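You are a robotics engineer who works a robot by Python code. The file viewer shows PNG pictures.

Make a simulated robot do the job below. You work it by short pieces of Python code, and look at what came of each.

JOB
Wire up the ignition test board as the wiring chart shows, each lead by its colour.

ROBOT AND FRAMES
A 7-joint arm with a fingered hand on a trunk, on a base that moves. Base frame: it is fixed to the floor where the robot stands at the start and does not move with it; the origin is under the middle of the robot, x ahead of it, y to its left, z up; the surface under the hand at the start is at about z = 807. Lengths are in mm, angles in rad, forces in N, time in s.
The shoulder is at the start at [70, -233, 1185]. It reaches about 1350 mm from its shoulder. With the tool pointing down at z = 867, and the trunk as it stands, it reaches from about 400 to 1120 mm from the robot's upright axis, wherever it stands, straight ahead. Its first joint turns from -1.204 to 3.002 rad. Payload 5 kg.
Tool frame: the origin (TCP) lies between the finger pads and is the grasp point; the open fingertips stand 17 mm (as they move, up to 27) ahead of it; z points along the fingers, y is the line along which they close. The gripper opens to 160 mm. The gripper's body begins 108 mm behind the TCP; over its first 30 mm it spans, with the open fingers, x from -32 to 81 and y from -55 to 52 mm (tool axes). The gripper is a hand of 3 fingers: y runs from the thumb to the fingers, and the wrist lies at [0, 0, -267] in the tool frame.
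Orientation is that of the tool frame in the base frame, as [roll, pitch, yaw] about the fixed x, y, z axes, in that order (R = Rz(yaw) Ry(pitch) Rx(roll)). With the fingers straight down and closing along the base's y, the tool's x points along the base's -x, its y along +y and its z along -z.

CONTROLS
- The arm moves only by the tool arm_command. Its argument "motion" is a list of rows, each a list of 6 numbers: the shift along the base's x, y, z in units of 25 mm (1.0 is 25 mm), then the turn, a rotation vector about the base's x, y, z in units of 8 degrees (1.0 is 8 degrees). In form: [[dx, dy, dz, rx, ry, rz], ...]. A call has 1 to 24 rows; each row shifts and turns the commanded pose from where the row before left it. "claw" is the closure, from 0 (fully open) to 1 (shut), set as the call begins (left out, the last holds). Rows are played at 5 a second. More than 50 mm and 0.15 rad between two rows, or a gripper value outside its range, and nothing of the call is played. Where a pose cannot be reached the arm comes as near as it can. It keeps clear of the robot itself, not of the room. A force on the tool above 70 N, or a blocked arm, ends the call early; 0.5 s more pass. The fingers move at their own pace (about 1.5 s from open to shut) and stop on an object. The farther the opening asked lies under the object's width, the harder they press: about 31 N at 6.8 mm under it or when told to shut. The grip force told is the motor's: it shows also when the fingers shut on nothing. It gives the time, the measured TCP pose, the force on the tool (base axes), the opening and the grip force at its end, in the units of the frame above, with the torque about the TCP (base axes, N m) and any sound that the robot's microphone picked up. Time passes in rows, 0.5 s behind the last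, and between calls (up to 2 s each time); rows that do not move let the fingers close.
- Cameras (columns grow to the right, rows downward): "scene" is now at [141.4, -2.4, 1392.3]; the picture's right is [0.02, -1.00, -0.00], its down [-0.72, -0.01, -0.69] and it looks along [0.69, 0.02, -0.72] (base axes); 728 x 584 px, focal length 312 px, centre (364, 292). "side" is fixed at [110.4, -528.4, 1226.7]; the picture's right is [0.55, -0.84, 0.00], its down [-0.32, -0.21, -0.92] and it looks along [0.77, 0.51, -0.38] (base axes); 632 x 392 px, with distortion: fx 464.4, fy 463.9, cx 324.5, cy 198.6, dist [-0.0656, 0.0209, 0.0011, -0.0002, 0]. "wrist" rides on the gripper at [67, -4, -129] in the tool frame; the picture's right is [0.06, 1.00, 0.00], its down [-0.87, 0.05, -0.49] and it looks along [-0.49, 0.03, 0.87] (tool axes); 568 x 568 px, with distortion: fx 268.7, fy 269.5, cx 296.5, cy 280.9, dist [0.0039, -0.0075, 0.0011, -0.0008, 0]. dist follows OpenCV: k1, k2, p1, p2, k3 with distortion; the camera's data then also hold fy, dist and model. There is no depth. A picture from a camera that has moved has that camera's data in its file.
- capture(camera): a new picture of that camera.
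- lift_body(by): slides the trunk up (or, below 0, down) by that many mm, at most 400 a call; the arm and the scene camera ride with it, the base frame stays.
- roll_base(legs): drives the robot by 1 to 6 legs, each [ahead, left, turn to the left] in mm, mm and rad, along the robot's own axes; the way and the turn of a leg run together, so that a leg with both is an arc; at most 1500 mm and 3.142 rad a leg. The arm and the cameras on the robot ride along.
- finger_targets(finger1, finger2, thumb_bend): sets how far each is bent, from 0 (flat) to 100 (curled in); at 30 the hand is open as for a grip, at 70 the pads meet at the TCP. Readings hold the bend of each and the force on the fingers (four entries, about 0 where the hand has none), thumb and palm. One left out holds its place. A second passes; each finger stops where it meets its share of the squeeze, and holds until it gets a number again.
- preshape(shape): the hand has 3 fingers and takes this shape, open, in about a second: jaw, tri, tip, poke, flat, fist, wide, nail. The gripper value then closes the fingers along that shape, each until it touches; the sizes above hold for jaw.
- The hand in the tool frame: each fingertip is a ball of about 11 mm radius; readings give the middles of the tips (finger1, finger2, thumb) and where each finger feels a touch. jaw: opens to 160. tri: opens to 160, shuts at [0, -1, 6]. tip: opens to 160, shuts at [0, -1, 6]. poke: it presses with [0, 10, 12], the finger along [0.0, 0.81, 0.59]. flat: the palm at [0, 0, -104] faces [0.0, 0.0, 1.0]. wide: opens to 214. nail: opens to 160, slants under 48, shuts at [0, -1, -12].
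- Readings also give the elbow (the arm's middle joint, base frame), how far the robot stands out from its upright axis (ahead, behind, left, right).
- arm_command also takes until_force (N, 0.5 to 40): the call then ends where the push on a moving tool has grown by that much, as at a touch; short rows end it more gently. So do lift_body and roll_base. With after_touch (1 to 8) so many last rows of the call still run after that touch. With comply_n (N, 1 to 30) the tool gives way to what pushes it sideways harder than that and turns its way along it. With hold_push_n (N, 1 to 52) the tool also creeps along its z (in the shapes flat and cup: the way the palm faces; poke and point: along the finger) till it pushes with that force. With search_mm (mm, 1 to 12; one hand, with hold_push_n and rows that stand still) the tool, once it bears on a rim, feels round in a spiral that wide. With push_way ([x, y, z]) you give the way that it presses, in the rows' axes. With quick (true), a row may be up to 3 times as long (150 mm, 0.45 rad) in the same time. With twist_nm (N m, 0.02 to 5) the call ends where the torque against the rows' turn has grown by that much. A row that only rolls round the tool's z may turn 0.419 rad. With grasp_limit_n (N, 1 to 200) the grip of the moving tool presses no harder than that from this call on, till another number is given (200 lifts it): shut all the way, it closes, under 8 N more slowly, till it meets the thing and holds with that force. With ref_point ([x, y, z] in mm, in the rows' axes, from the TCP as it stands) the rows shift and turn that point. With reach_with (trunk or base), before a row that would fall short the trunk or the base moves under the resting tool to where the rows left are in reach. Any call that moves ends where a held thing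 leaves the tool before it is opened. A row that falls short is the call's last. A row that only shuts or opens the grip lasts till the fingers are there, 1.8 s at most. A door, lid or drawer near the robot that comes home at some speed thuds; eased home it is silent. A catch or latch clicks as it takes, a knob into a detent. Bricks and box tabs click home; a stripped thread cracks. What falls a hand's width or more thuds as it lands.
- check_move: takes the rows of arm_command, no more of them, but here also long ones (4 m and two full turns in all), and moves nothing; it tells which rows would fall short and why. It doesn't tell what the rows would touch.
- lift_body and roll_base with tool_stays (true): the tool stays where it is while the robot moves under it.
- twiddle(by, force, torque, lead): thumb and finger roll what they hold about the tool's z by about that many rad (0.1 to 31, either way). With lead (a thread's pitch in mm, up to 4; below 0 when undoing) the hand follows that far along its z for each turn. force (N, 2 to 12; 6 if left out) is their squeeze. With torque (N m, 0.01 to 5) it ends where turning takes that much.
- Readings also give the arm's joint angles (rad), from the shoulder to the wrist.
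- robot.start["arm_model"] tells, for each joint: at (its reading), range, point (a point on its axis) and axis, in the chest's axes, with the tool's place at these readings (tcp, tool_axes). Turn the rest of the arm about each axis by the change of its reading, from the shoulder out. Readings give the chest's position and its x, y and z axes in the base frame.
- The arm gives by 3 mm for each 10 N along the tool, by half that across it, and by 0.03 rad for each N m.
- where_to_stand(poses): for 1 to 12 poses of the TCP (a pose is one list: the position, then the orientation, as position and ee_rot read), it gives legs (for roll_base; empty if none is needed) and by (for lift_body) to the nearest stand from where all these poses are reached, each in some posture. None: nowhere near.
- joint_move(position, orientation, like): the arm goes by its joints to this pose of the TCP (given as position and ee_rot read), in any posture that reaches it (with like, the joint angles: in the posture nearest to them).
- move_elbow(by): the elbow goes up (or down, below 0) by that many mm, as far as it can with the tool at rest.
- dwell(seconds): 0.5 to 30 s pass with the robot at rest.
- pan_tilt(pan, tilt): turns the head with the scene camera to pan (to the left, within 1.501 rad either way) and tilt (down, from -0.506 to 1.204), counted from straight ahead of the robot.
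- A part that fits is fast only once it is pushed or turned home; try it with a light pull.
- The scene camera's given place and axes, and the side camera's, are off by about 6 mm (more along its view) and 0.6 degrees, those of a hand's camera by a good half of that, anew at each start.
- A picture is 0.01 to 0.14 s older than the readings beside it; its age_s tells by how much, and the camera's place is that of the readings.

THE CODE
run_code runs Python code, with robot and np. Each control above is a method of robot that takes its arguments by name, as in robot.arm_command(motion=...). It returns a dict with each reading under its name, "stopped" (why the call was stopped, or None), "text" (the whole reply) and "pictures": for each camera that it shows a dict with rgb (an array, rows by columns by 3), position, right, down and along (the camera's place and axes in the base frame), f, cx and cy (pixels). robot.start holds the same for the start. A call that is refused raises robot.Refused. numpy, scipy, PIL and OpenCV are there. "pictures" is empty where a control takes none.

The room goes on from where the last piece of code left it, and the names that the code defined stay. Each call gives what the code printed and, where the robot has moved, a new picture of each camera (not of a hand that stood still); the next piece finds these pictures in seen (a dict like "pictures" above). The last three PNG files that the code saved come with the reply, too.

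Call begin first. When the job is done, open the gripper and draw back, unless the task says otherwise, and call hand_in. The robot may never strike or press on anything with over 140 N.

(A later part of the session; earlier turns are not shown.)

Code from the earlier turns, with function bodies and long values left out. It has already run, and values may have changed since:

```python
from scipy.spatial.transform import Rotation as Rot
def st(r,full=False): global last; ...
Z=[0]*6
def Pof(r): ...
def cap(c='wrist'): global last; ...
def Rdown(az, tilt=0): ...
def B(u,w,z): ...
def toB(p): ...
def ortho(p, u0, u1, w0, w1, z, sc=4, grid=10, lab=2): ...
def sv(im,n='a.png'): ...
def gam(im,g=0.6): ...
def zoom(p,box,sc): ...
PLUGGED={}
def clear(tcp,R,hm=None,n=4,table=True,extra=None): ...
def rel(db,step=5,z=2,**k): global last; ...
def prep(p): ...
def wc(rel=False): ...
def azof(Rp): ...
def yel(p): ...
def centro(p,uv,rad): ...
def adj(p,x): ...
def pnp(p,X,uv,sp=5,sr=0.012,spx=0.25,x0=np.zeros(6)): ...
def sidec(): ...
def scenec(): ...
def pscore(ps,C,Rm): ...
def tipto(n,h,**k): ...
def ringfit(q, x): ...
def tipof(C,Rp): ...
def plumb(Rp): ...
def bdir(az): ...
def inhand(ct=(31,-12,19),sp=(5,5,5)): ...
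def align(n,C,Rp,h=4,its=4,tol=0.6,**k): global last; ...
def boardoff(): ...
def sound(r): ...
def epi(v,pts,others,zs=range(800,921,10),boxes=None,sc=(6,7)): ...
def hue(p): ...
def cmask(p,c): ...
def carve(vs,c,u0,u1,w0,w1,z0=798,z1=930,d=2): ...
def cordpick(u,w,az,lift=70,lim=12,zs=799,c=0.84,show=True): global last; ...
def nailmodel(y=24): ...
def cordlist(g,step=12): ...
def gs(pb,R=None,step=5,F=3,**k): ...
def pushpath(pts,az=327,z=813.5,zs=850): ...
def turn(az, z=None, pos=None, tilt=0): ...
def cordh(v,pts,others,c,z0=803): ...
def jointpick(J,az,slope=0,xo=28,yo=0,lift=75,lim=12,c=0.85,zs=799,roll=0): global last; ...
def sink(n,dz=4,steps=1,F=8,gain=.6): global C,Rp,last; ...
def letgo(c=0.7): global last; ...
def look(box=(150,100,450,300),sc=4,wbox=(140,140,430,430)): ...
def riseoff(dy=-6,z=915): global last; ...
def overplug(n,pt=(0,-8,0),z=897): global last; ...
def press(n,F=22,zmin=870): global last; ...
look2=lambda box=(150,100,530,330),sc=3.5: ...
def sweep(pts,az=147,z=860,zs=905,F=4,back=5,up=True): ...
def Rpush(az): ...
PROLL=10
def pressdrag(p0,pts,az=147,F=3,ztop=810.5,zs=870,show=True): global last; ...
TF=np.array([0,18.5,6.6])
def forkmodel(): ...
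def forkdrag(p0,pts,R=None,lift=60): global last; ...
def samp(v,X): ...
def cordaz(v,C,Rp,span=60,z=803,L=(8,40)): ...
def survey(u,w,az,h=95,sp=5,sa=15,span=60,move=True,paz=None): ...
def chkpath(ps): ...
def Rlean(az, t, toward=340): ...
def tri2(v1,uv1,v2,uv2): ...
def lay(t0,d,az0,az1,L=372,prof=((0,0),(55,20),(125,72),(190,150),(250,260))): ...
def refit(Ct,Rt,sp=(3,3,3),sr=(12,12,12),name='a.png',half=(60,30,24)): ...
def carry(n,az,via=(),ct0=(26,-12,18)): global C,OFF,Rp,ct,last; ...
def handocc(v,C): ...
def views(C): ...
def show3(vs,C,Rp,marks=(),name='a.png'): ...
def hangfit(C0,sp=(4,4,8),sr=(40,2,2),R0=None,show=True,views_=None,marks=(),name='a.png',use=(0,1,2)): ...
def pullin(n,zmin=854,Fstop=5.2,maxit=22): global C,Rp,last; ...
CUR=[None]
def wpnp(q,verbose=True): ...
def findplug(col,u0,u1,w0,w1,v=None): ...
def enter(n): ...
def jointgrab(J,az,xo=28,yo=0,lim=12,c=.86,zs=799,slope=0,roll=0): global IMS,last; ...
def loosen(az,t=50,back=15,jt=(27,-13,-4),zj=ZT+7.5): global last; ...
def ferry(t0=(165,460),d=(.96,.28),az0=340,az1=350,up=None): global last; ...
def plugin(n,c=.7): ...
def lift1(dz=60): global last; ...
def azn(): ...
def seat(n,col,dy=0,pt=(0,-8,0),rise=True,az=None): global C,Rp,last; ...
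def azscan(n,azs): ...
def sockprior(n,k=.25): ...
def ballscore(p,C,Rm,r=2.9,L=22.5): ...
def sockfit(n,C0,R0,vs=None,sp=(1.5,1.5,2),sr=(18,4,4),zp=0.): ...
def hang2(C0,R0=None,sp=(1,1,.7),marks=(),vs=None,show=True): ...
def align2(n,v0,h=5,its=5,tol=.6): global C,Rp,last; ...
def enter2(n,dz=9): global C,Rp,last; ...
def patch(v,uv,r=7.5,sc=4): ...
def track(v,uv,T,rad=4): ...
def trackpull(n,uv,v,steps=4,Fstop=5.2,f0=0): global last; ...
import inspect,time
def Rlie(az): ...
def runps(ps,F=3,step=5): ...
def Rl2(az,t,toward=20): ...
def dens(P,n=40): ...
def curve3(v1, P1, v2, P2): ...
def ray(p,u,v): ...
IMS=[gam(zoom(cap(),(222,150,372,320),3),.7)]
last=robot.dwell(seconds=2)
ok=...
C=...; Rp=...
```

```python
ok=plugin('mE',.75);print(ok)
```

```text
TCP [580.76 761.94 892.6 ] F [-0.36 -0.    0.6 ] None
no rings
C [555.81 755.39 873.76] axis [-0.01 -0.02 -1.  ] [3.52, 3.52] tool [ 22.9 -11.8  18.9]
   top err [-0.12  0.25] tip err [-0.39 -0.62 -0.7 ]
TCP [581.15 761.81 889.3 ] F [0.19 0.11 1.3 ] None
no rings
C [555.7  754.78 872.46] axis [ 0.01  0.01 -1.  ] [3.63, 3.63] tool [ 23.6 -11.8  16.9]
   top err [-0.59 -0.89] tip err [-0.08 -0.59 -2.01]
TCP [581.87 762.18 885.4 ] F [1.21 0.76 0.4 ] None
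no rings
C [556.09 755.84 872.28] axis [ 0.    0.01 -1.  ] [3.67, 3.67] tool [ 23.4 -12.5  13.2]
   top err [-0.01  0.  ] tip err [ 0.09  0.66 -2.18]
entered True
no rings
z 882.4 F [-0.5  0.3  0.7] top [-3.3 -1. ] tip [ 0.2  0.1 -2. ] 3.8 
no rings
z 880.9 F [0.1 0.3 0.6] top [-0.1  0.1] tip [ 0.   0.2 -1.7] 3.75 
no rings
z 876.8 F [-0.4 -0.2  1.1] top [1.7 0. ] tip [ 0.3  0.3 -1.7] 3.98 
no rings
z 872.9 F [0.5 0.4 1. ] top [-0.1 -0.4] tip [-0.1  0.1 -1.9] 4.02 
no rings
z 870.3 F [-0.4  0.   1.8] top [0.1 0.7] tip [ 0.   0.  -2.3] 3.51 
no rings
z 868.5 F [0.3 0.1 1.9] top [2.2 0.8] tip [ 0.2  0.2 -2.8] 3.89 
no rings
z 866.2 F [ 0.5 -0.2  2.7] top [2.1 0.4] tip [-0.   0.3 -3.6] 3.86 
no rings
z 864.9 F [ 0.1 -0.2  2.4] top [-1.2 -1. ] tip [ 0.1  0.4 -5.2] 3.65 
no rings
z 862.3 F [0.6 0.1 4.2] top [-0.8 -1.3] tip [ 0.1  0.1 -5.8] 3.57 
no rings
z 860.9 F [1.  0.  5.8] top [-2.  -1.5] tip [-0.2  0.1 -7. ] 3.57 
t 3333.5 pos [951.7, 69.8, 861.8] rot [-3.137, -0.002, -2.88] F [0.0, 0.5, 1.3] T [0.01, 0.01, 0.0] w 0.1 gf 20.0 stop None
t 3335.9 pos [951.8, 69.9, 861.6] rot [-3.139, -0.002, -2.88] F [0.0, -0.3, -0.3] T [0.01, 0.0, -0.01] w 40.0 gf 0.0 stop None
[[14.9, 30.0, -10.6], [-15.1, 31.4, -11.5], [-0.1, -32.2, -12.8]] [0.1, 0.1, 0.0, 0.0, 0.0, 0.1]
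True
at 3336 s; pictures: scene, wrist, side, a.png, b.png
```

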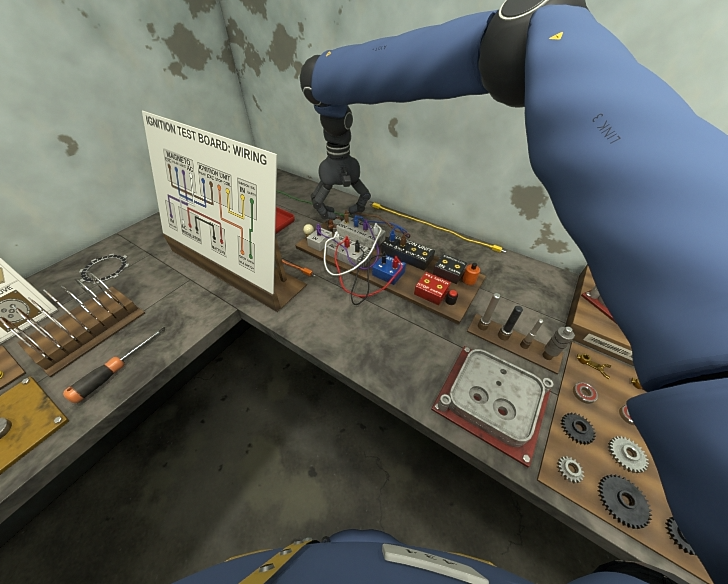

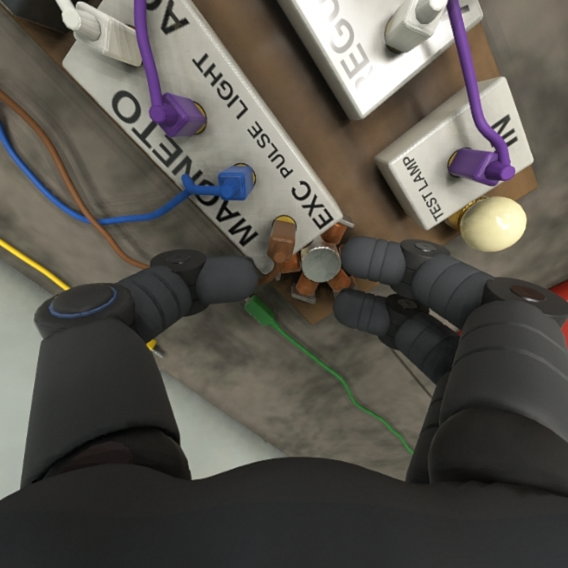

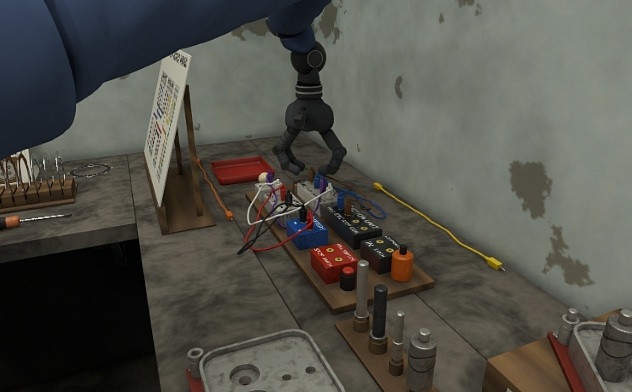

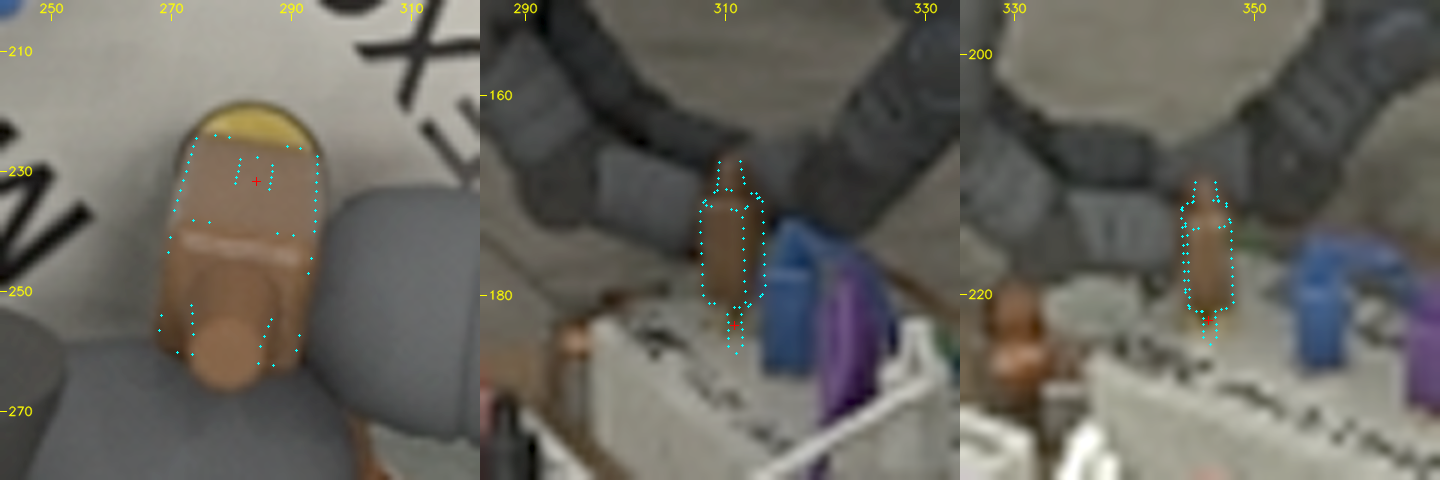

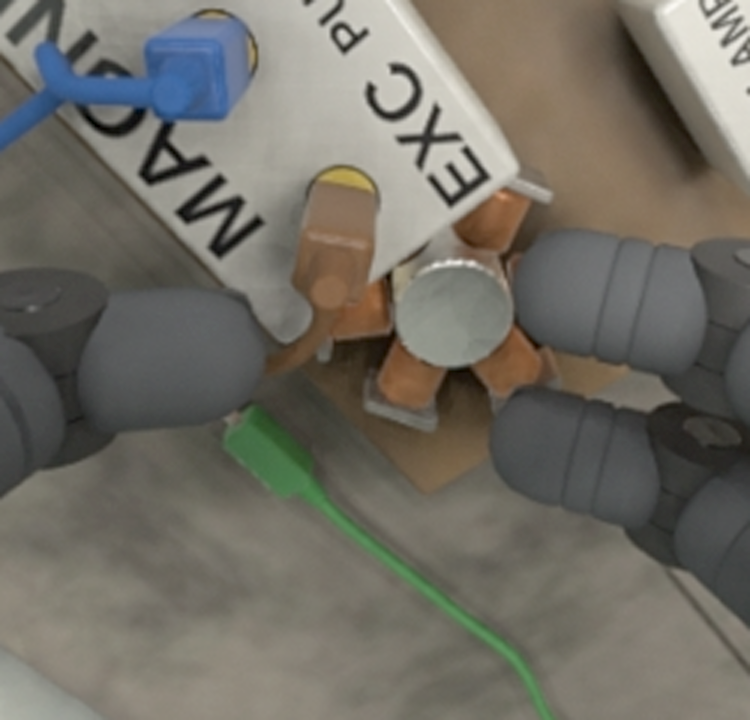

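```python
seat('mE','brown')
```

```text
t 3339.7 pos [953.0, 70.2, 916.4] rot [-3.139, -0.002, -2.88] F [0.0, -0.5, -0.2] T [-0.01, 0.0, -0.01] w 40.0 gf 0.1 stop None
no rings
before [556.36 755.65 864.48] [-0.02 -0.02 -1.  ] [3.31, 3.29]
press az 194.9881550023229 9
no rings
off [0. 0. 0.]
err [-0.51  0.33 -2.1 ]
  z 888.5 [ 0.14 -0.33  0.8 ]  
  z 885.8 [-0.19 -0.11  0.2 ]  
  z 884.6 [ 0.53 -0.1   0.2 ]  
  z 883.1 [-0.16 -0.25  1.8 ]  
  z 881.6 [ 0.53 -0.1   6.4 ]  
  z 880.1 [0.14 0.03 9.9 ]  
  z 878.0 [ 0.08 -0.05  7.6 ]  
  z 876.6 [-0.03 -0.22  8.4 ]  
  z 875.7 [-1.53  0.04 12.2 ]  
  z 875.0 [-2.68 -0.64 17.9 ]  
  z 874.7 [-3.12  1.07 21.  ]  
no rings
after [556.55 755.32 859.89] [-0.04  0.02 -1.  ] [3.63, 3.58]
{'mL': 'purple', 'lIN': 'purple', 'r+': 'red', 'b+': 'red', 'r-': 'black', 'b-': 'black', 'rAC': 'white', 'mAC': 'white', 'mP': 'blue', 'uP': 'blue', 'uE': 'brown', 'mE': 'brown'}
at 3364 s; pictures: scene, wrist, side, c.png
```

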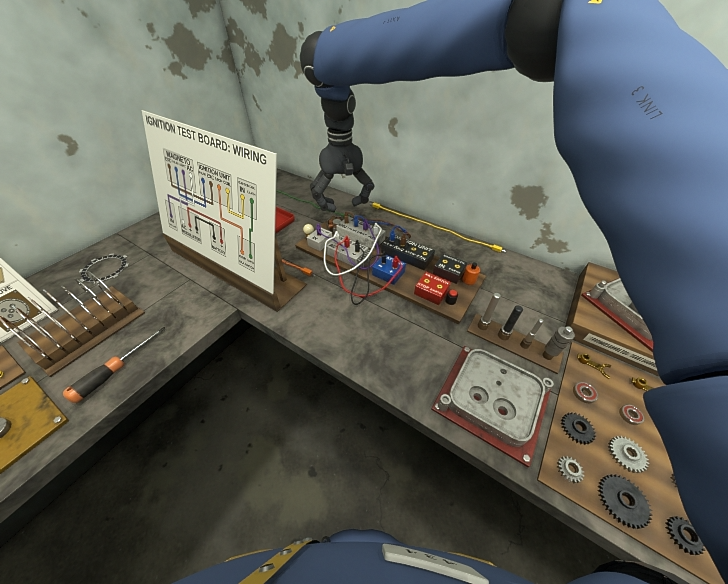

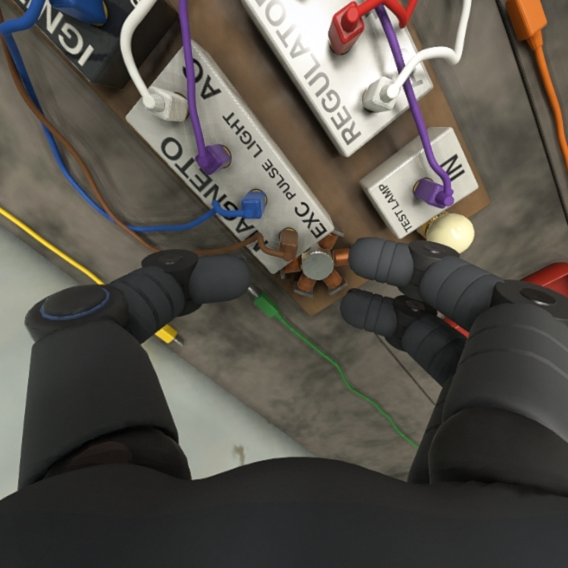

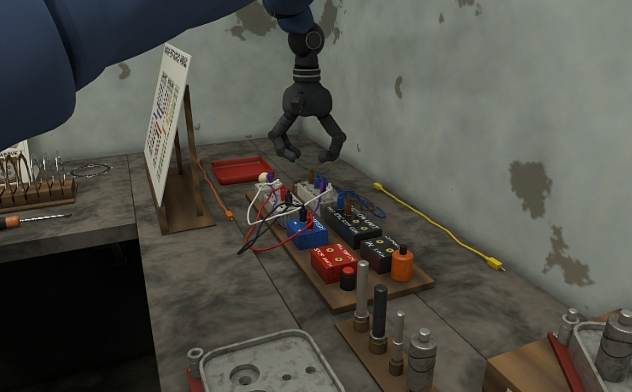

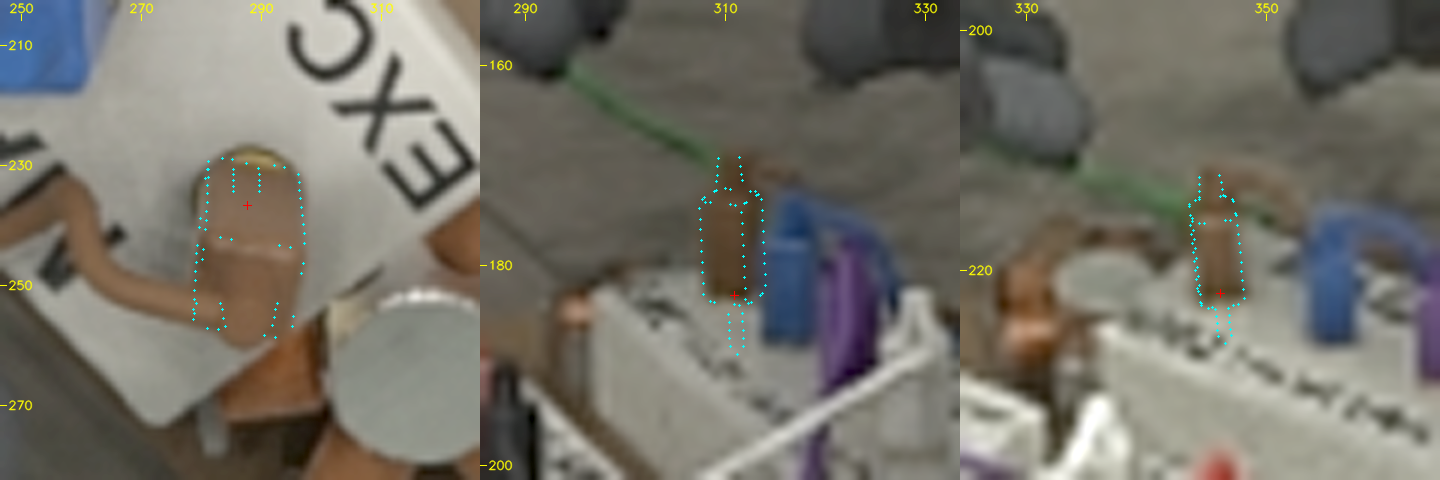

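```python
rel((0,0,45),step=10)
def azscan2(n,azs,extra=()):
    P0=dict(PLUGGED)
    for e in extra: PLUGGED[e]='x'
    print('==',n,'with',extra)
    try: azscan(n,azs)
    finally:
        PLUGGED.clear();PLUGGED.update(P0)
azscan2('uS',[85,95,335,345,358,370,385])
azscan2('kS',[250,275,290,305,330,358],('uS',))
azscan2('kS',[237,260,275,290,305],('uS','kE','cE'))
azscan2('kE',[275,290,320,345,358,370,385],('uS','kS'))
azscan2('kE',[237,260,275,290,320],())
azscan2('cE',[180,195,215,237,255,275,290],('uS','kS','kE'))
azscan2('uC',[85,95,105,345,358,370],('uS','kS','kE','cE'))
azscan2('cIN',[180,195,210,225,237,255,275],('uS','kS','kE','cE','uC'))
azscan2('cIN',[180,195,210,225,237],('uS','kS','kE','cE'))
azscan2('uC',[85,95,105,345,358,370],('uS','kS','kE','cE','cIN'))
```

```text
== uS with ()
85 [(15.4, 'plug_uE', 'f1_0'), (44.3, 'plug_uP', 'f1_0')] [(26.9, 'plug_uE', 'f1_0')]
95 [(11.9, 'plug_uE', 'f1_0'), (37.3, 'plug_uP', 'f1_1')] [(21.1, 'plug_uE', 'f1_0')]
335 [(2.0, 'plug_uE', 'th1'), (19.2, 'plug_uP', 'th1')] [(3.4, 'plug_uE', 'th0')]
345 [(7.8, 'plug_uE', 'th1'), (26.2, 'plug_uP', 'th1')] [(9.3, 'plug_uE', 'th0')]
358 [(15.0, 'plug_uE', 'th1'), (35.9, 'plug_uP', 'th1')] [(16.6, 'plug_uE', 'th0')]
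370 [(21.2, 'plug_uE', 'th1'), (32.8, 'plug_b+', 'th1')] [(22.6, 'plug_uE', 'th0')]
385 [(27.4, 'plug_uE', 'th0'), (27.9, 'plug_b+', 'th1')] [(18.6, 'plug_b+', 'th1')]
== kS with ('uS',)
250 [(49.1, 'plug_b+', 'f2_0'), (52.3, 'button', 'f1_0')] [(49.0, 'plug_uS', 'th1')]
275 [(35.3, 'plug_b+', 'th1'), (39.9, 'button', 'f1_0')] [(32.7, 'plug_b+', 'th1')]
290 [(28.3, 'plug_b+', 'th1'), (30.9, 'button', 'f1_0')] [(21.1, 'plug_b+', 'th1')]
305 [(23.5, 'button', 'f1_0'), (25.5, 'plug_b+', 'th1')] [(14.9, 'plug_b+', 'th1')]
330 [(18.1, 'button', 'f1_0'), (32.9, 'plug_b+', 'th1')] [(15.2, 'button', 'f1_0')]
358 [(15.0, 'button', 'f2_0'), (50.8, 'coil', 'f1_1')] [(15.0, 'button', 'f2_0')]
== kS with ('uS', 'kE', 'cE')
237 [(24.0, 'plug_kE', 'f1_0'), (41.9, 'plug_b+', 'f2_0')] [(39.5, 'plug_kE', 'th0')]
260 [(17.2, 'plug_kE', 'f1_0'), (44.2, 'plug_b+', 'th1')] [(29.7, 'plug_kE', 'f1_0')]
275 [(12.0, 'plug_kE', 'f1_0'), (35.3, 'plug_b+', 'th1')] [(21.2, 'plug_kE', 'f1_0')]
290 [(5.3, 'plug_kE', 'f1_0'), (28.3, 'plug_b+', 'th1')] [(12.2, 'plug_kE', 'f1_0')]
305 [(-2.7, 'plug_kE', 'f1_0'), (23.5, 'button', 'f1_0')] [(3.4, 'plug_kE', 'f1_0')]
== kE with ('uS', 'kS')
275 [(-10.4, 'plug_kS', 'th0'), (20.3, 'button', 'f1_0')] [(-8.5, 'plug_kS', 'th0')]
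290 [(-17.1, 'plug_kS', 'th0'), (17.1, 'button', 'f1_0')] [(-14.8, 'plug_kS', 'th0')]
320 [(-6.9, 'plug_kS', 'th1'), (14.6, 'button', 'f1_0')] [(-5.5, 'plug_kS', 'th0')]
345 [(7.9, 'plug_kS', 'th1'), (14.6, 'button', 'f1_0')] [(9.4, 'plug_kS', 'th0')]
358 [(14.9, 'button', 'f1_0'), (15.1, 'plug_kS', 'th1')] [(16.5, 'button', 'f1_0')]
370 [(14.8, 'button', 'f2_0'), (21.4, 'plug_kS', 'th1')] [(16.8, 'button', 'f2_0')]
385 [(14.8, 'button', 'f2_0'), (27.6, 'plug_kS', 'th0')] [(9.2, 'coil', 'f1_0')]
== kE with ()
237 [(28.3, 'button', 'f1_0'), (58.1, 'coil', 'th1')] [(40.9, 'button', 'th0')]
260 [(23.4, 'button', 'f1_0'), (73.5, 'coil', 'th1')] [(32.6, 'button', 'f1_0')]
275 [(20.3, 'button', 'f1_0'), (66.8, 'plug_b+', 'th1')] [(26.1, 'button', 'f1_0')]
290 [(17.1, 'button', 'f1_0'), (59.0, 'plug_b+', 'th1')] [(20.3, 'button', 'f1_0')]
320 [(14.6, 'button', 'f1_0'), (57.5, 'plug_b+', 'th1')] [(15.0, 'button', 'f1_0')]
== cE with ('uS', 'kS', 'kE')
180 [(12.0, 'coil', 'th0'), (20.6, 'coiltip', 'th1')] [(12.2, 'coil', 'th0')]
195 [(18.9, 'coil', 'th0'), (28.3, 'coiltip', 'th0')] [(19.5, 'coil', 'th0')]
215 [(24.0, 'coil', 'f1_0'), (25.6, 'plug_kS', 'f1_1')] [(9.8, 'plug_kS', 'f1_1')]
237 [(18.4, 'plug_kE', 'f1_1'), (18.6, 'coil', 'f1_0')] [(1.7, 'plug_kE', 'f1_1')]
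255 [(12.4, 'plug_kE', 'f2_1'), (13.4, 'coil', 'f1_0')] [(-5.3, 'plug_kE', 'f2_1')]
275 [(6.7, 'coil', 'f1_0'), (14.2, 'plug_kE', 'f2_1')] [(9.9, 'plug_kE', 'f2_1')]
290 [(0.3, 'coil', 'f1_0'), (8.5, 'coiltip', 'f1_0')] [(4.2, 'coil', 'f1_0')]
== uC with ('uS', 'kS', 'kE', 'cE')
85 [(15.2, 'plug_uS', 'f1_0'), (42.8, 'plug_kS', 'th1')] [(26.6, 'plug_uS', 'f1_0')]
95 [(11.7, 'plug_uS', 'f1_0'), (37.3, 'plug_cE', 'th1')] [(20.9, 'plug_uS', 'f1_0')]
105 [(7.4, 'plug_uS', 'f1_0'), (29.0, 'plug_uE', 'f1_1')] [(15.1, 'plug_uS', 'f1_0')]
345 [(7.9, 'plug_uS', 'th1'), (14.6, 'plug_cE', 'f2_1')] [(-2.4, 'plug_cE', 'f2_1')]
358 [(10.4, 'plug_cE', 'f2_1'), (15.1, 'plug_uS', 'th1')] [(-3.6, 'plug_cE', 'f2_1')]
370 [(13.9, 'plug_cE', 'f2_1'), (21.3, 'plug_uS', 'th1')] [(9.8, 'plug_cE', 'f2_1')]
== cIN with ('uS', 'kS', 'kE', 'cE', 'uC')
180 [(-15.5, 'plug_uC', 'f2_1'), (10.2, 'plug_uS', 'f2_1')] [(-15.1, 'plug_uC', 'f2_0')]
195 [(-9.2, 'plug_uC', 'f2_0'), (17.0, 'plug_uS', 'f2_1')] [(-5.9, 'plug_uC', 'f2_0')]
210 [(0.1, 'plug_uC', 'f2_0'), (29.1, 'plug_cE', 'th0')] [(8.8, 'plug_uC', 'f2_0')]
225 [(6.5, 'plug_uC', 'f2_0'), (20.3, 'plug_kS', 'f1_1')] [(5.4, 'plug_kS', 'f1_1')]
237 [(13.2, 'plug_uC', 'f2_0'), (18.3, 'plug_kS', 'f1_1')] [(1.6, 'plug_kS', 'f1_1')]
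255 [(12.2, 'plug_kS', 'f2_1'), (17.8, 'plug_uC', 'th0')] [(-5.4, 'plug_kS', 'f2_1')]
275 [(7.2, 'plug_uC', 'th1'), (11.9, 'plug_cE', 'f1_0')] [(-1.8, 'plug_kE', 'f2_1')]
== cIN with ('uS', 'kS', 'kE', 'cE')
180 [(10.2, 'plug_uS', 'f2_1'), (16.0, 'plug_cE', 'th1')] [(-1.8, 'plug_uS', 'f2_1')]
195 [(17.0, 'plug_uS', 'f2_1'), (23.5, 'plug_cE', 'th0')] [(16.0, 'plug_uS', 'f2_0')]
210 [(29.1, 'plug_cE', 'th0'), (29.2, 'plug_uS', 'f2_1')] [(20.8, 'plug_kS', 'f1_1')]
225 [(20.3, 'plug_kS', 'f1_1'), (26.9, 'plug_cE', 'f1_0')] [(5.4, 'plug_kS', 'f1_1')]
237 [(18.3, 'plug_kS', 'f1_1'), (23.8, 'plug_cE', 'f1_0')] [(1.6, 'plug_kS', 'f1_1')]
== uC with ('uS', 'kS', 'kE', 'cE', 'cIN')
85 [(13.1, 'plug_cIN', 'th1'), (15.2, 'plug_uS', 'f1_0')] [(14.6, 'plug_cIN', 'th0')]
95 [(7.2, 'plug_cIN', 'th1'), (11.7, 'plug_uS', 'f1_0')] [(8.5, 'plug_cIN', 'th0')]
105 [(1.9, 'plug_cIN', 'th1'), (7.4, 'plug_uS', 'f1_0')] [(1.3, 'plug_cIN', 'th0')]
345 [(-3.8, 'plug_cIN', 'f1_1'), (7.9, 'plug_uS', 'th1')] [(-4.0, 'plug_cIN', 'f1_0')]
358 [(-13.7, 'plug_cIN', 'f2_1'), (10.4, 'plug_cE', 'f2_1')] [(-14.5, 'plug_cIN', 'f2_0')]
370 [(-13.2, 'plug_cIN', 'f2_0'), (13.9, 'plug_cE', 'f2_1')] [(-10.8, 'plug_cIN', 'f2_0')]
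at 3366 s; pictures: scene, wrist, side
```

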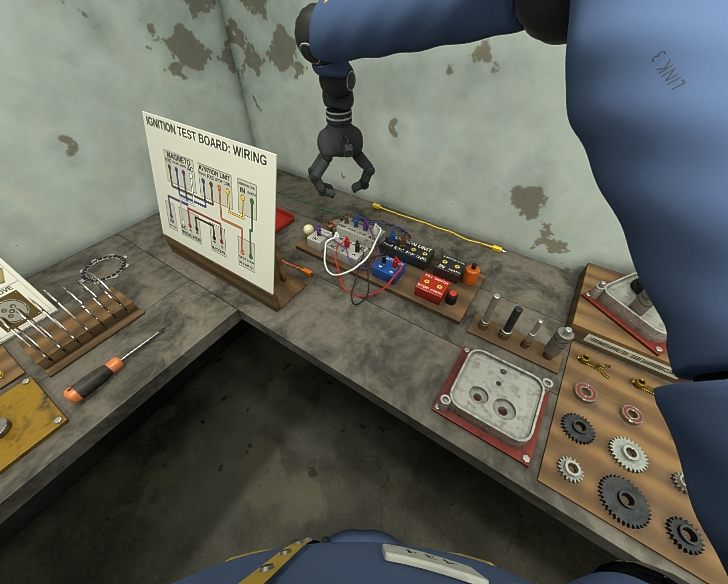

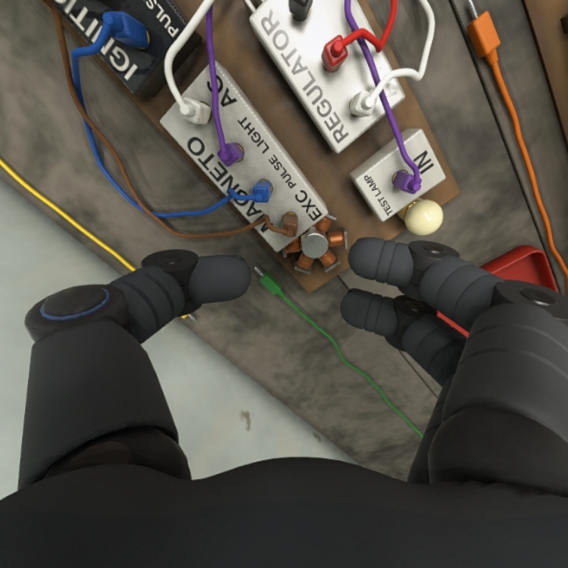

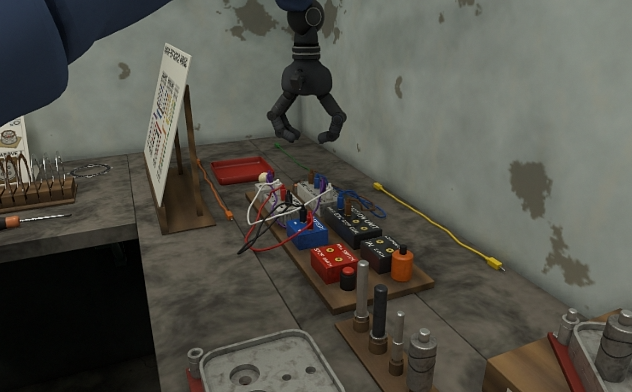

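```python
azscan2('kE',[85,95,105,120,345,358],('cE',));azscan2('cE',[190,200,210,225],())
last=robot.arm_command(motion=[Z]*4,claw=.86)
print(chkpath([((650,820,940),Rdown(237,5)),((670,830,895),Rdown(237,3)),((676,830,799),Rdown(237))]))
gs((650,820,940),Rdown(237,5),step=10,F=3);gs((665,830,895),Rdown(237,3),step=8,F=3)
J,a=survey(625,830,237,sp=6,sa=15,move=False)
for az in (a-5,a,a+5):
    R=Rdown(az);p=B(J[0],J[1],804)-R@np.array([28,0,-5.]);print(round(az),toB(p),clear(p+[0,0,2],R,nailmodel(22),table=False,n=2))
```

```text
== kE with ('cE',)
85 [(10.7, 'plug_cE', 'f2_1'), (15.6, 'button', 'th0')] [(-1.7, 'plug_cE', 'f2_1')]
95 [(14.1, 'plug_cE', 'f2_1'), (15.6, 'button', 'th0')] [(9.9, 'plug_cE', 'f2_1')]
105 [(15.8, 'button', 'th0'), (21.0, 'plug_cE', 'f2_1')] [(14.5, 'button', 'th0')]
120 [(15.8, 'button', 'th0'), (33.2, 'plug_cE', 'f2_0')] [(14.5, 'button', 'th0')]
345 [(14.6, 'button', 'f1_0'), (52.8, 'coil', 'f1_1')] [(15.1, 'button', 'f1_0')]
358 [(14.9, 'button', 'f1_0'), (43.3, 'coil', 'f1_1')] [(16.5, 'button', 'f1_0')]
== cE with ()
190 [(16.7, 'coil', 'th0'), (25.8, 'coiltip', 'th1')] [(17.2, 'coil', 'th0')]
200 [(21.1, 'coil', 'th0'), (30.6, 'coiltip', 'th0')] [(21.6, 'coil', 'th0')]
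210 [(24.7, 'coil', 'th0'), (34.4, 'coiltip', 'th0')] [(25.6, 'coil', 'th0')]
225 [(21.7, 'coil', 'f1_0'), (32.0, 'coiltip', 'f1_0')] [(30.8, 'coil', 'th0')]
[2, 3, 4] would fall short: row 3, 4 (row 3: joint 3 at its end (1 is at the shoulder); short by 21.0 mm and 0.017 rad; another posture of the arm reaches the last pose; with reach_with the robot looks for a place from which the rows are in reach)

False
C [610.95 828.07 805.5 ] az 237.9 pitch 0.6 roll 1.0 tip [584.45 828.48 805.22] [5.03, 5.03, 5.03]
J [633.44 827.72 805.74] cord az 233.6 score 48
229 [661.22 831.88 799.  ] [(-1.5, 'base', 'f1_0'), (10.4, 'rotor', 'f1_0')]
234 [661.47 829.45 799.  ] [(-3.9, 'base', 'f1_0'), (7.1, 'rotor', 'f1_1')]
239 [661.5  827.01 799.  ] [(-7.8, 'base', 'f1_0'), (2.4, 'rotor', 'f1_1')]
at 3376 s; pictures: scene, wrist, side, a.png
```

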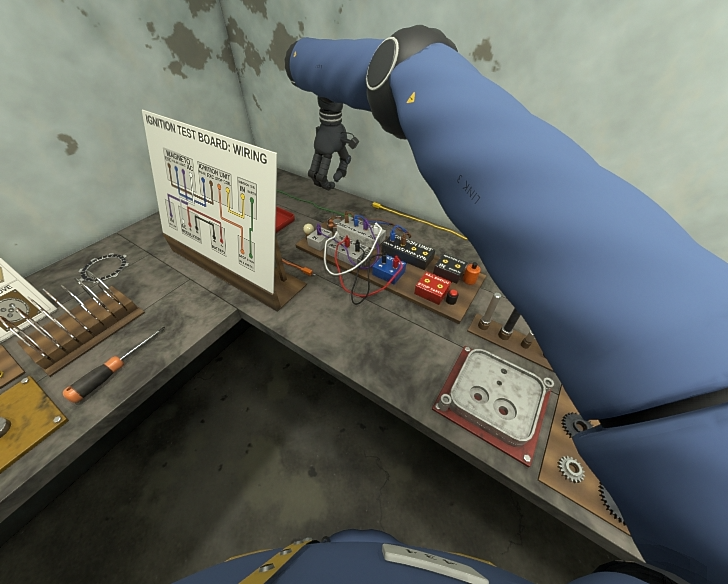

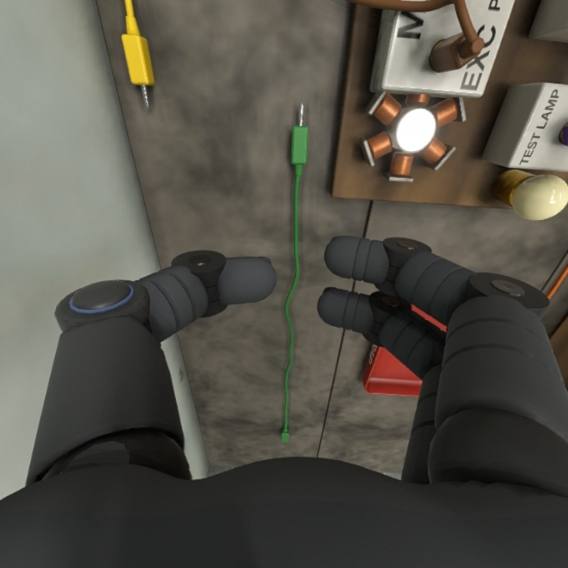

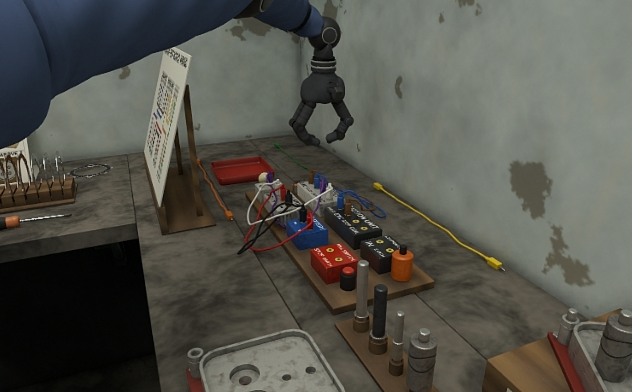

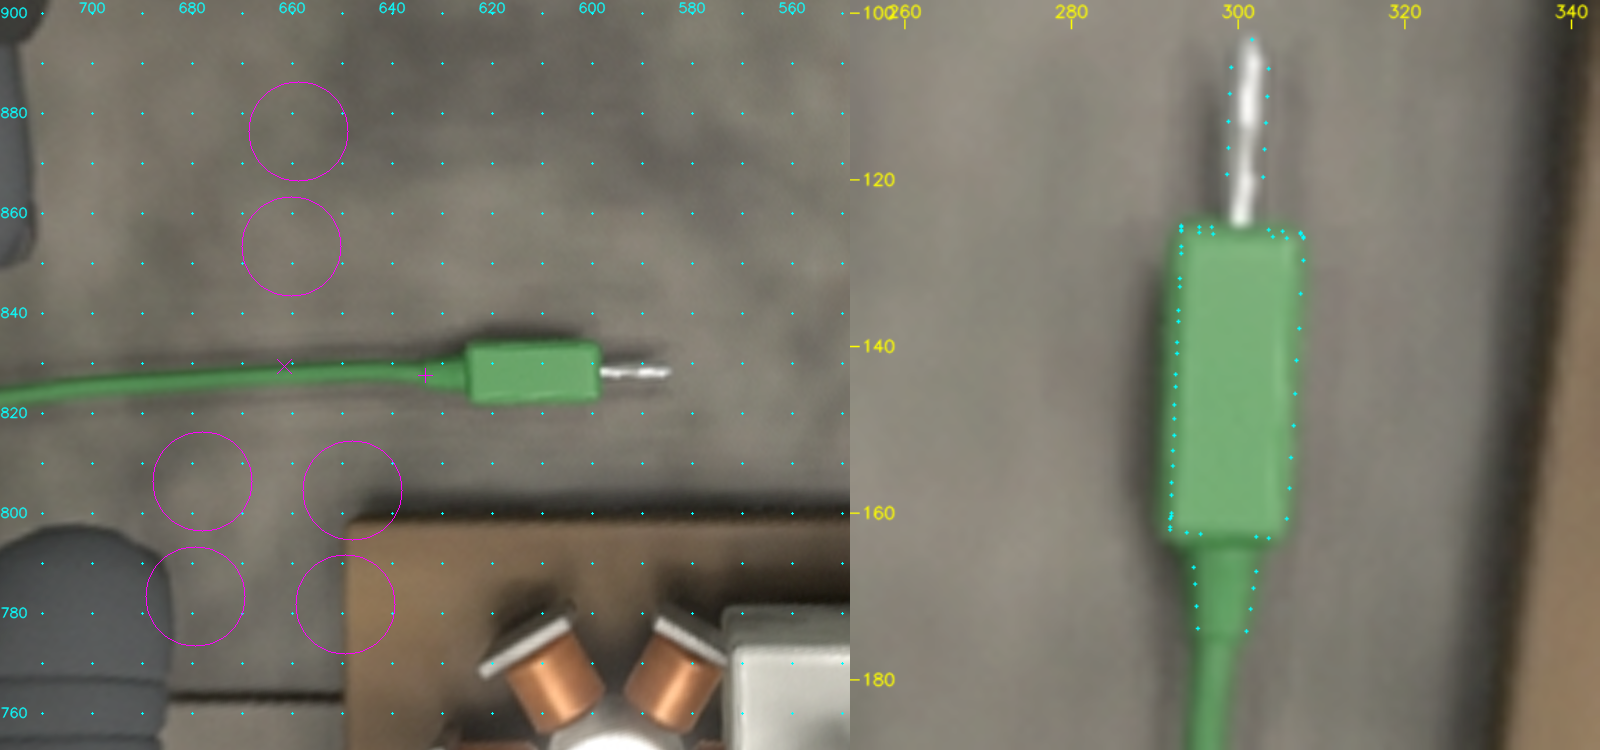

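```python
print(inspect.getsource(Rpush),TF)
R=Rpush(147)
for q in ((665,827),(660,845),(640,862),(600,876),(585,878)):
    print(q,toB(B(*q,811)-R@TF),clear(B(*q,811)-R@TF,R,forkmodel(),table=False,n=3))
ps=[((600,830,960),Rdown(190))]+[(toB(B(*q)-R@TF),R) for q in ((640,835,900),(665,827,850),(665,827,810),(660,845,810),(600,876,810))]
print(chkpath(ps))
v=wpnp(wc(),False);sv(ortho(v,440,760,740,970,805,3.5),'b.png')
```

```text
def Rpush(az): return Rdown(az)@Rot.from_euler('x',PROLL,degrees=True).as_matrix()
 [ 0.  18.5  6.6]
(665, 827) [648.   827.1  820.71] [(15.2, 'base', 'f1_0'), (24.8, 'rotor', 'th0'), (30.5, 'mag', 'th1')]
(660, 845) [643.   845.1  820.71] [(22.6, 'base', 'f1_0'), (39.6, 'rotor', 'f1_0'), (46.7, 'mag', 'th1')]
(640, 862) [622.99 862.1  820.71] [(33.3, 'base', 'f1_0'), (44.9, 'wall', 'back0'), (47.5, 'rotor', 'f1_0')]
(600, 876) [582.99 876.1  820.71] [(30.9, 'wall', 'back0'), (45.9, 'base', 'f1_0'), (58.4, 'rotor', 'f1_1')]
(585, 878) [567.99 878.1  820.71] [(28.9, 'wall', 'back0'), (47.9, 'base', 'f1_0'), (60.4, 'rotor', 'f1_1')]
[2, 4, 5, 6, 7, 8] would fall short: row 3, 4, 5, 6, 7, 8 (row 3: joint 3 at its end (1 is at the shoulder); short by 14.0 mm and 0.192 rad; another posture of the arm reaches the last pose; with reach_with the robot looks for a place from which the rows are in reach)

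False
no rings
at 3376 s; pictures: scene, wrist, side, b.png
```

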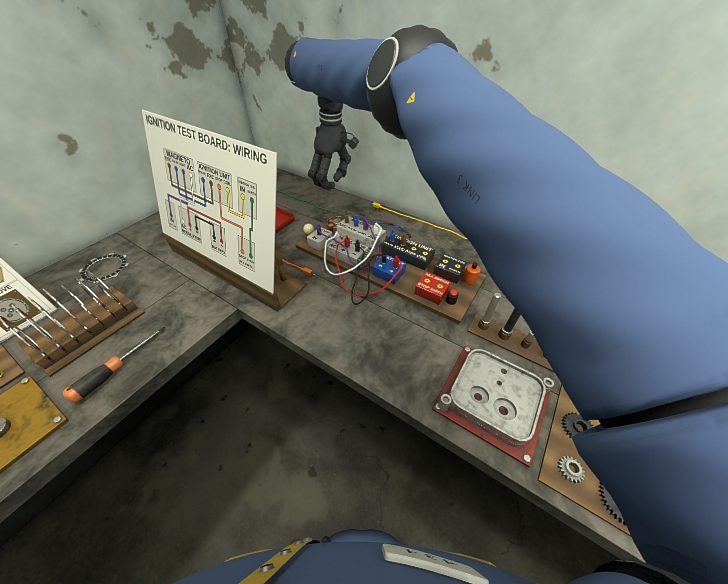

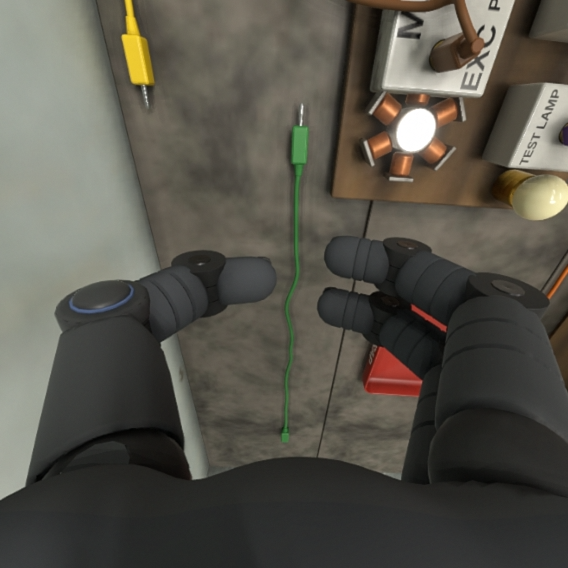

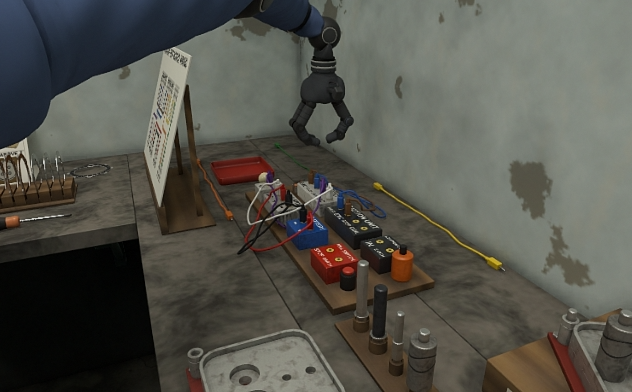

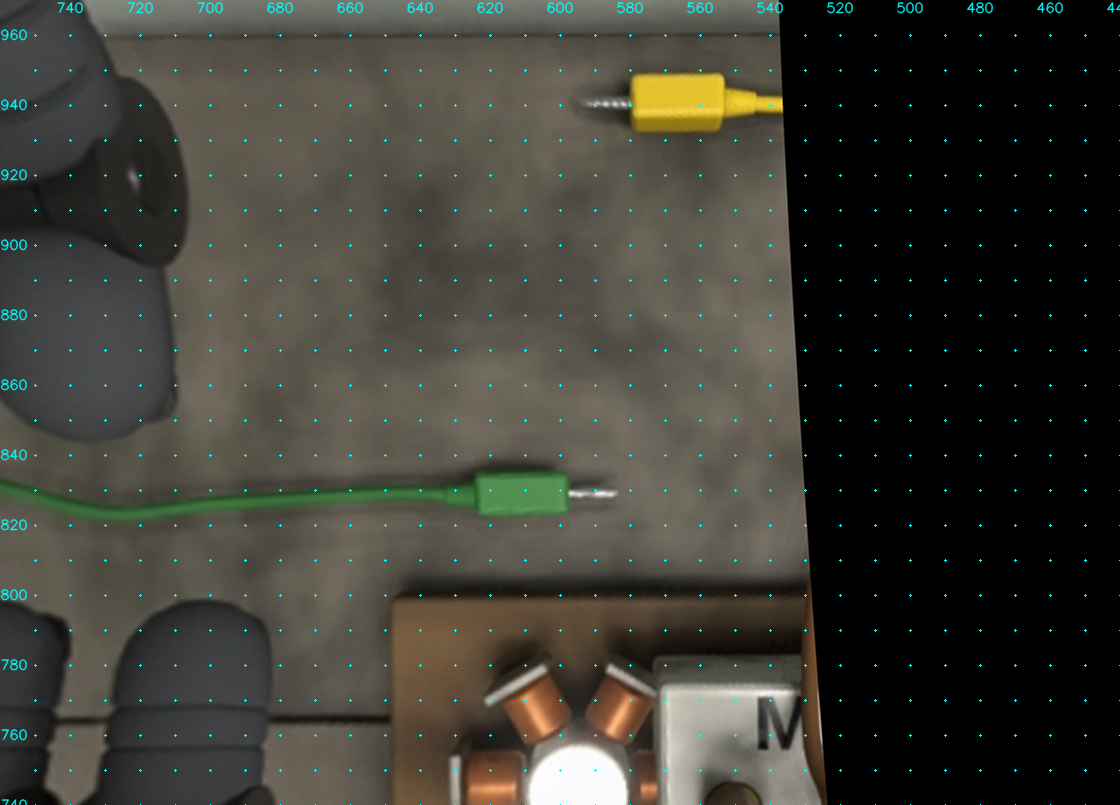

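```python
print(toB(Pof(last)),last['joint angles'],last['elbow'],PROLL)
print([j['range'] for j in robot.start['arm_model']['joints']] if 'joints' in robot.start['arm_model'] else robot.start['arm_model'])
for roll,ty in ((12,0),(8,6),(5,8),(0,8),(10,12)):
    R=Rdown(147)@Rot.from_euler('x',roll,degrees=True).as_matrix()@Rot.from_euler('y',-ty,degrees=True).as_matrix()
    ps=[((600,820,960),Rdown(190))]+[(toB(B(*q)-R@TF),R) for q in ((630,830,900),(652,828,850),(652,828,810),(645,850,810),(600,876,810))]
    print(roll,ty,toB(R[:,2]),clear(B(652,828,811)-R@TF,R,forkmodel(),table=False,n=3));chkpath(ps)
```

```text
[661.96 825.58 906.1 ] [1.808, -0.274, -2.536, 0.49, -1.089, 1.005, -0.052] [595.8, -61.9, 1277.6] 10
{'at': [2.13384, 0.43581, -1.90764, 1.63171, -1.46171, 0.49498, 1.13673], 'range': [[-1.15192, 2.96706], [-0.40143, 2.56563], [-2.56563, 2.56563], [0.03491, 2.51327], [-1.46608, 1.46608], [-2.00713, 2.00713], [-3.00197, 3.00197]], 'point': [[64.3, -141.7, 1.3], [64.3, -229.7, 1.5], [193.0, -300.5, 83.9], [512.8, -433.6, 273.5], [740.5, -74.5, 250.8], [781.8, -93.8, 168.3], [782.3, -94.1, 113.3]], 'axis': [[0.0, -1.0, 0.003], [0.5378, -0.0025, -0.8431], [0.7643, -0.4206, 0.4888], [-0.3899, 0.3023, 0.8698], [0.7941, -0.3678, 0.4838], [0.4209, 0.9071, -0.0013], [0.0086, -0.0054, -0.9999]], 'slides': [False, False, False, False, False, False, False], 'tcp': [784.1, -95.2, -98.4], 'tool_axes': [[-1.0, 0.0003, -0.0086], [0.0004, 1.0, -0.0054], [0.0086, -0.0054, -0.9999]]}
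12 0 [-0.21  0.   -0.98] [(4.4, 'base', 'f1_0'), (21.4, 'rotor', 'f1_0'), (29.3, 'mag', 'th1')]
[2, 4, 5, 6, 7, 8] would fall short: row 3, 4, 5, 6, 7, 8 (row 3: joint 3 at its end (1 is at the shoulder); short by 9.0 mm and 0.14 rad; another posture of the arm reaches the last pose; with reach_with the robot looks for a place from which the rows are in reach)

8 6 [-0.14  0.1  -0.98] [(4.4, 'base', 'f1_0'), (21.3, 'rotor', 'f1_0'), (25.5, 'mag', 'th1')]
[2, 4, 5, 6, 7, 8] would fall short: row 4, 5, 6, 7, 8 (row 4: joint 3 at its end (1 is at the shoulder); short by 9.0 mm and 0.122 rad; another posture of the arm reaches the last pose; with reach_with the robot looks for a place from which the rows are in reach)

5 8 [-0.09  0.14 -0.99] [(4.5, 'base', 'f1_0'), (21.4, 'rotor', 'f1_0'), (23.5, 'mag', 'th1')]
[2, 4, 5, 6, 7, 8] would fall short: row 7 (row 7: joint 3 at its end (1 is at the shoulder); short by 25.0 mm and 0.0 rad; another posture of the arm reaches the last pose; with reach_with the robot looks for a place from which the rows are in reach)

0 8 [ 0.    0.14 -0.99] [(4.6, 'base', 'f1_0'), (20.7, 'rotor', 'th1'), (22.0, 'mag', 'th1')]
[2, 4, 5, 6, 7, 8] every row is in reach

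10 12 [-0.17  0.21 -0.96] [(4.3, 'base', 'f1_0'), (21.3, 'rotor', 'f1_0'), (22.7, 'mag', 'th1')]
[2, 4, 5, 6, 7, 8] would fall short: row 5, 6, 7, 8 (row 5: joint 2, 3, 5 at its end (1 is at the shoulder); short by 53.0 mm and 0.017 rad; another posture of the arm reaches the last pose; with reach_with the robot looks for a place from which the rows are in reach)
at 3376 s; pictures: scene, wrist, side
```

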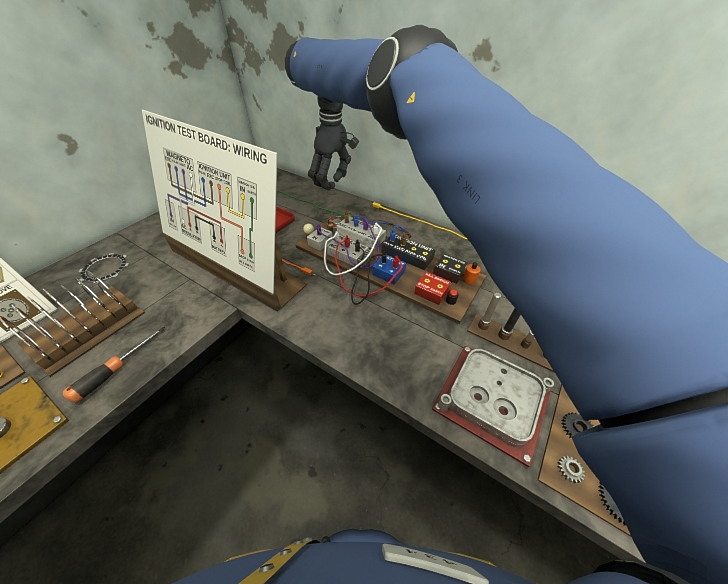

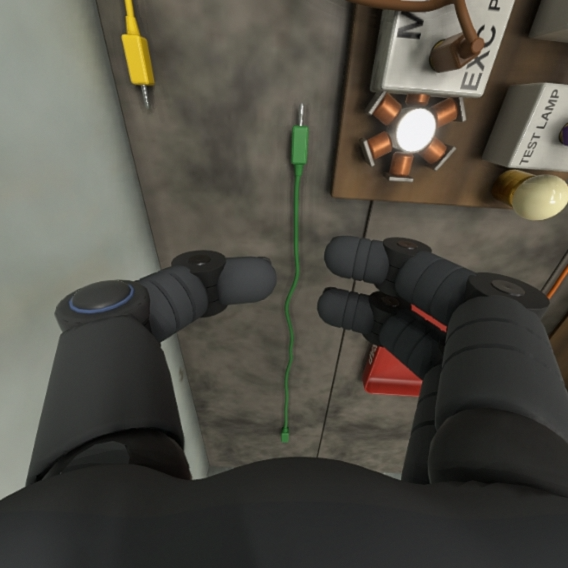

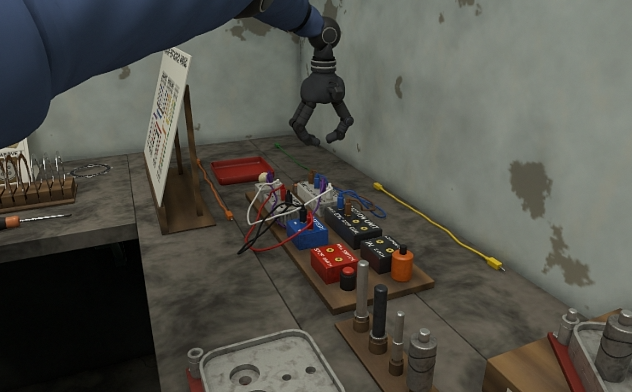

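```python
gs((630,825,930),Rdown(237,3),step=8,F=3)
last=robot.move_elbow(by=-90);print(last['joint angles'],last['elbow'],toB(Pof(last)))
for roll,ty in ((10,0),(8,4),(5,5)):
    R=Rdown(147)@Rot.from_euler('x',roll,degrees=True).as_matrix()@Rot.from_euler('y',-ty,degrees=True).as_matrix()
    ps=[((600,820,940),Rdown(190))]+[(toB(B(*q)-R@TF),R) for q in ((630,830,900),(652,828,850),(652,828,810),(645,850,810),(600,876,810))]
    print(roll,ty);chkpath(ps)
chkpath([((630,872,900),Rdown(240)),((630,872,799),Rdown(240))])
```

```text
[1.754, -0.244, -2.173, 0.326, -1.471, 0.691, -0.428] [601.9, -66.0, 1268.4] [631.56 827.44 932.2 ]
10 0
[2, 4, 5, 6, 7, 8] would fall short: row 3, 4, 5, 6, 7, 8 (row 3: joint 3 at its end (1 is at the shoulder); short by 3.0 mm and 0.07 rad; another posture of the arm reaches the last pose; with reach_with the robot looks for a place from which the rows are in reach)

8 4
[2, 4, 5, 6, 7, 8] would fall short: row 4, 5, 6, 7, 8 (row 4: joint 3 at its end (1 is at the shoulder); short by 12.0 mm and 0.244 rad; another posture of the arm reaches the last pose; with reach_with the robot looks for a place from which the rows are in reach)

5 5
[2, 4, 5, 6, 7, 8] would fall short: row 5, 6, 7, 8 (row 5: joint 3 at its end (1 is at the shoulder); short by 45.0 mm and 0.0 rad; another posture of the arm reaches the last pose; with reach_with the robot looks for a place from which the rows are in reach)

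[1, 2] would fall short: row 1, 2 (row 1: joint 3 at its end (1 is at the shoulder); short by 29.0 mm and 0.035 rad; another posture of the arm reaches the last pose; with reach_with the robot looks for a place from which the rows are in reach)
at 3379 s; pictures: scene, wrist, side
```

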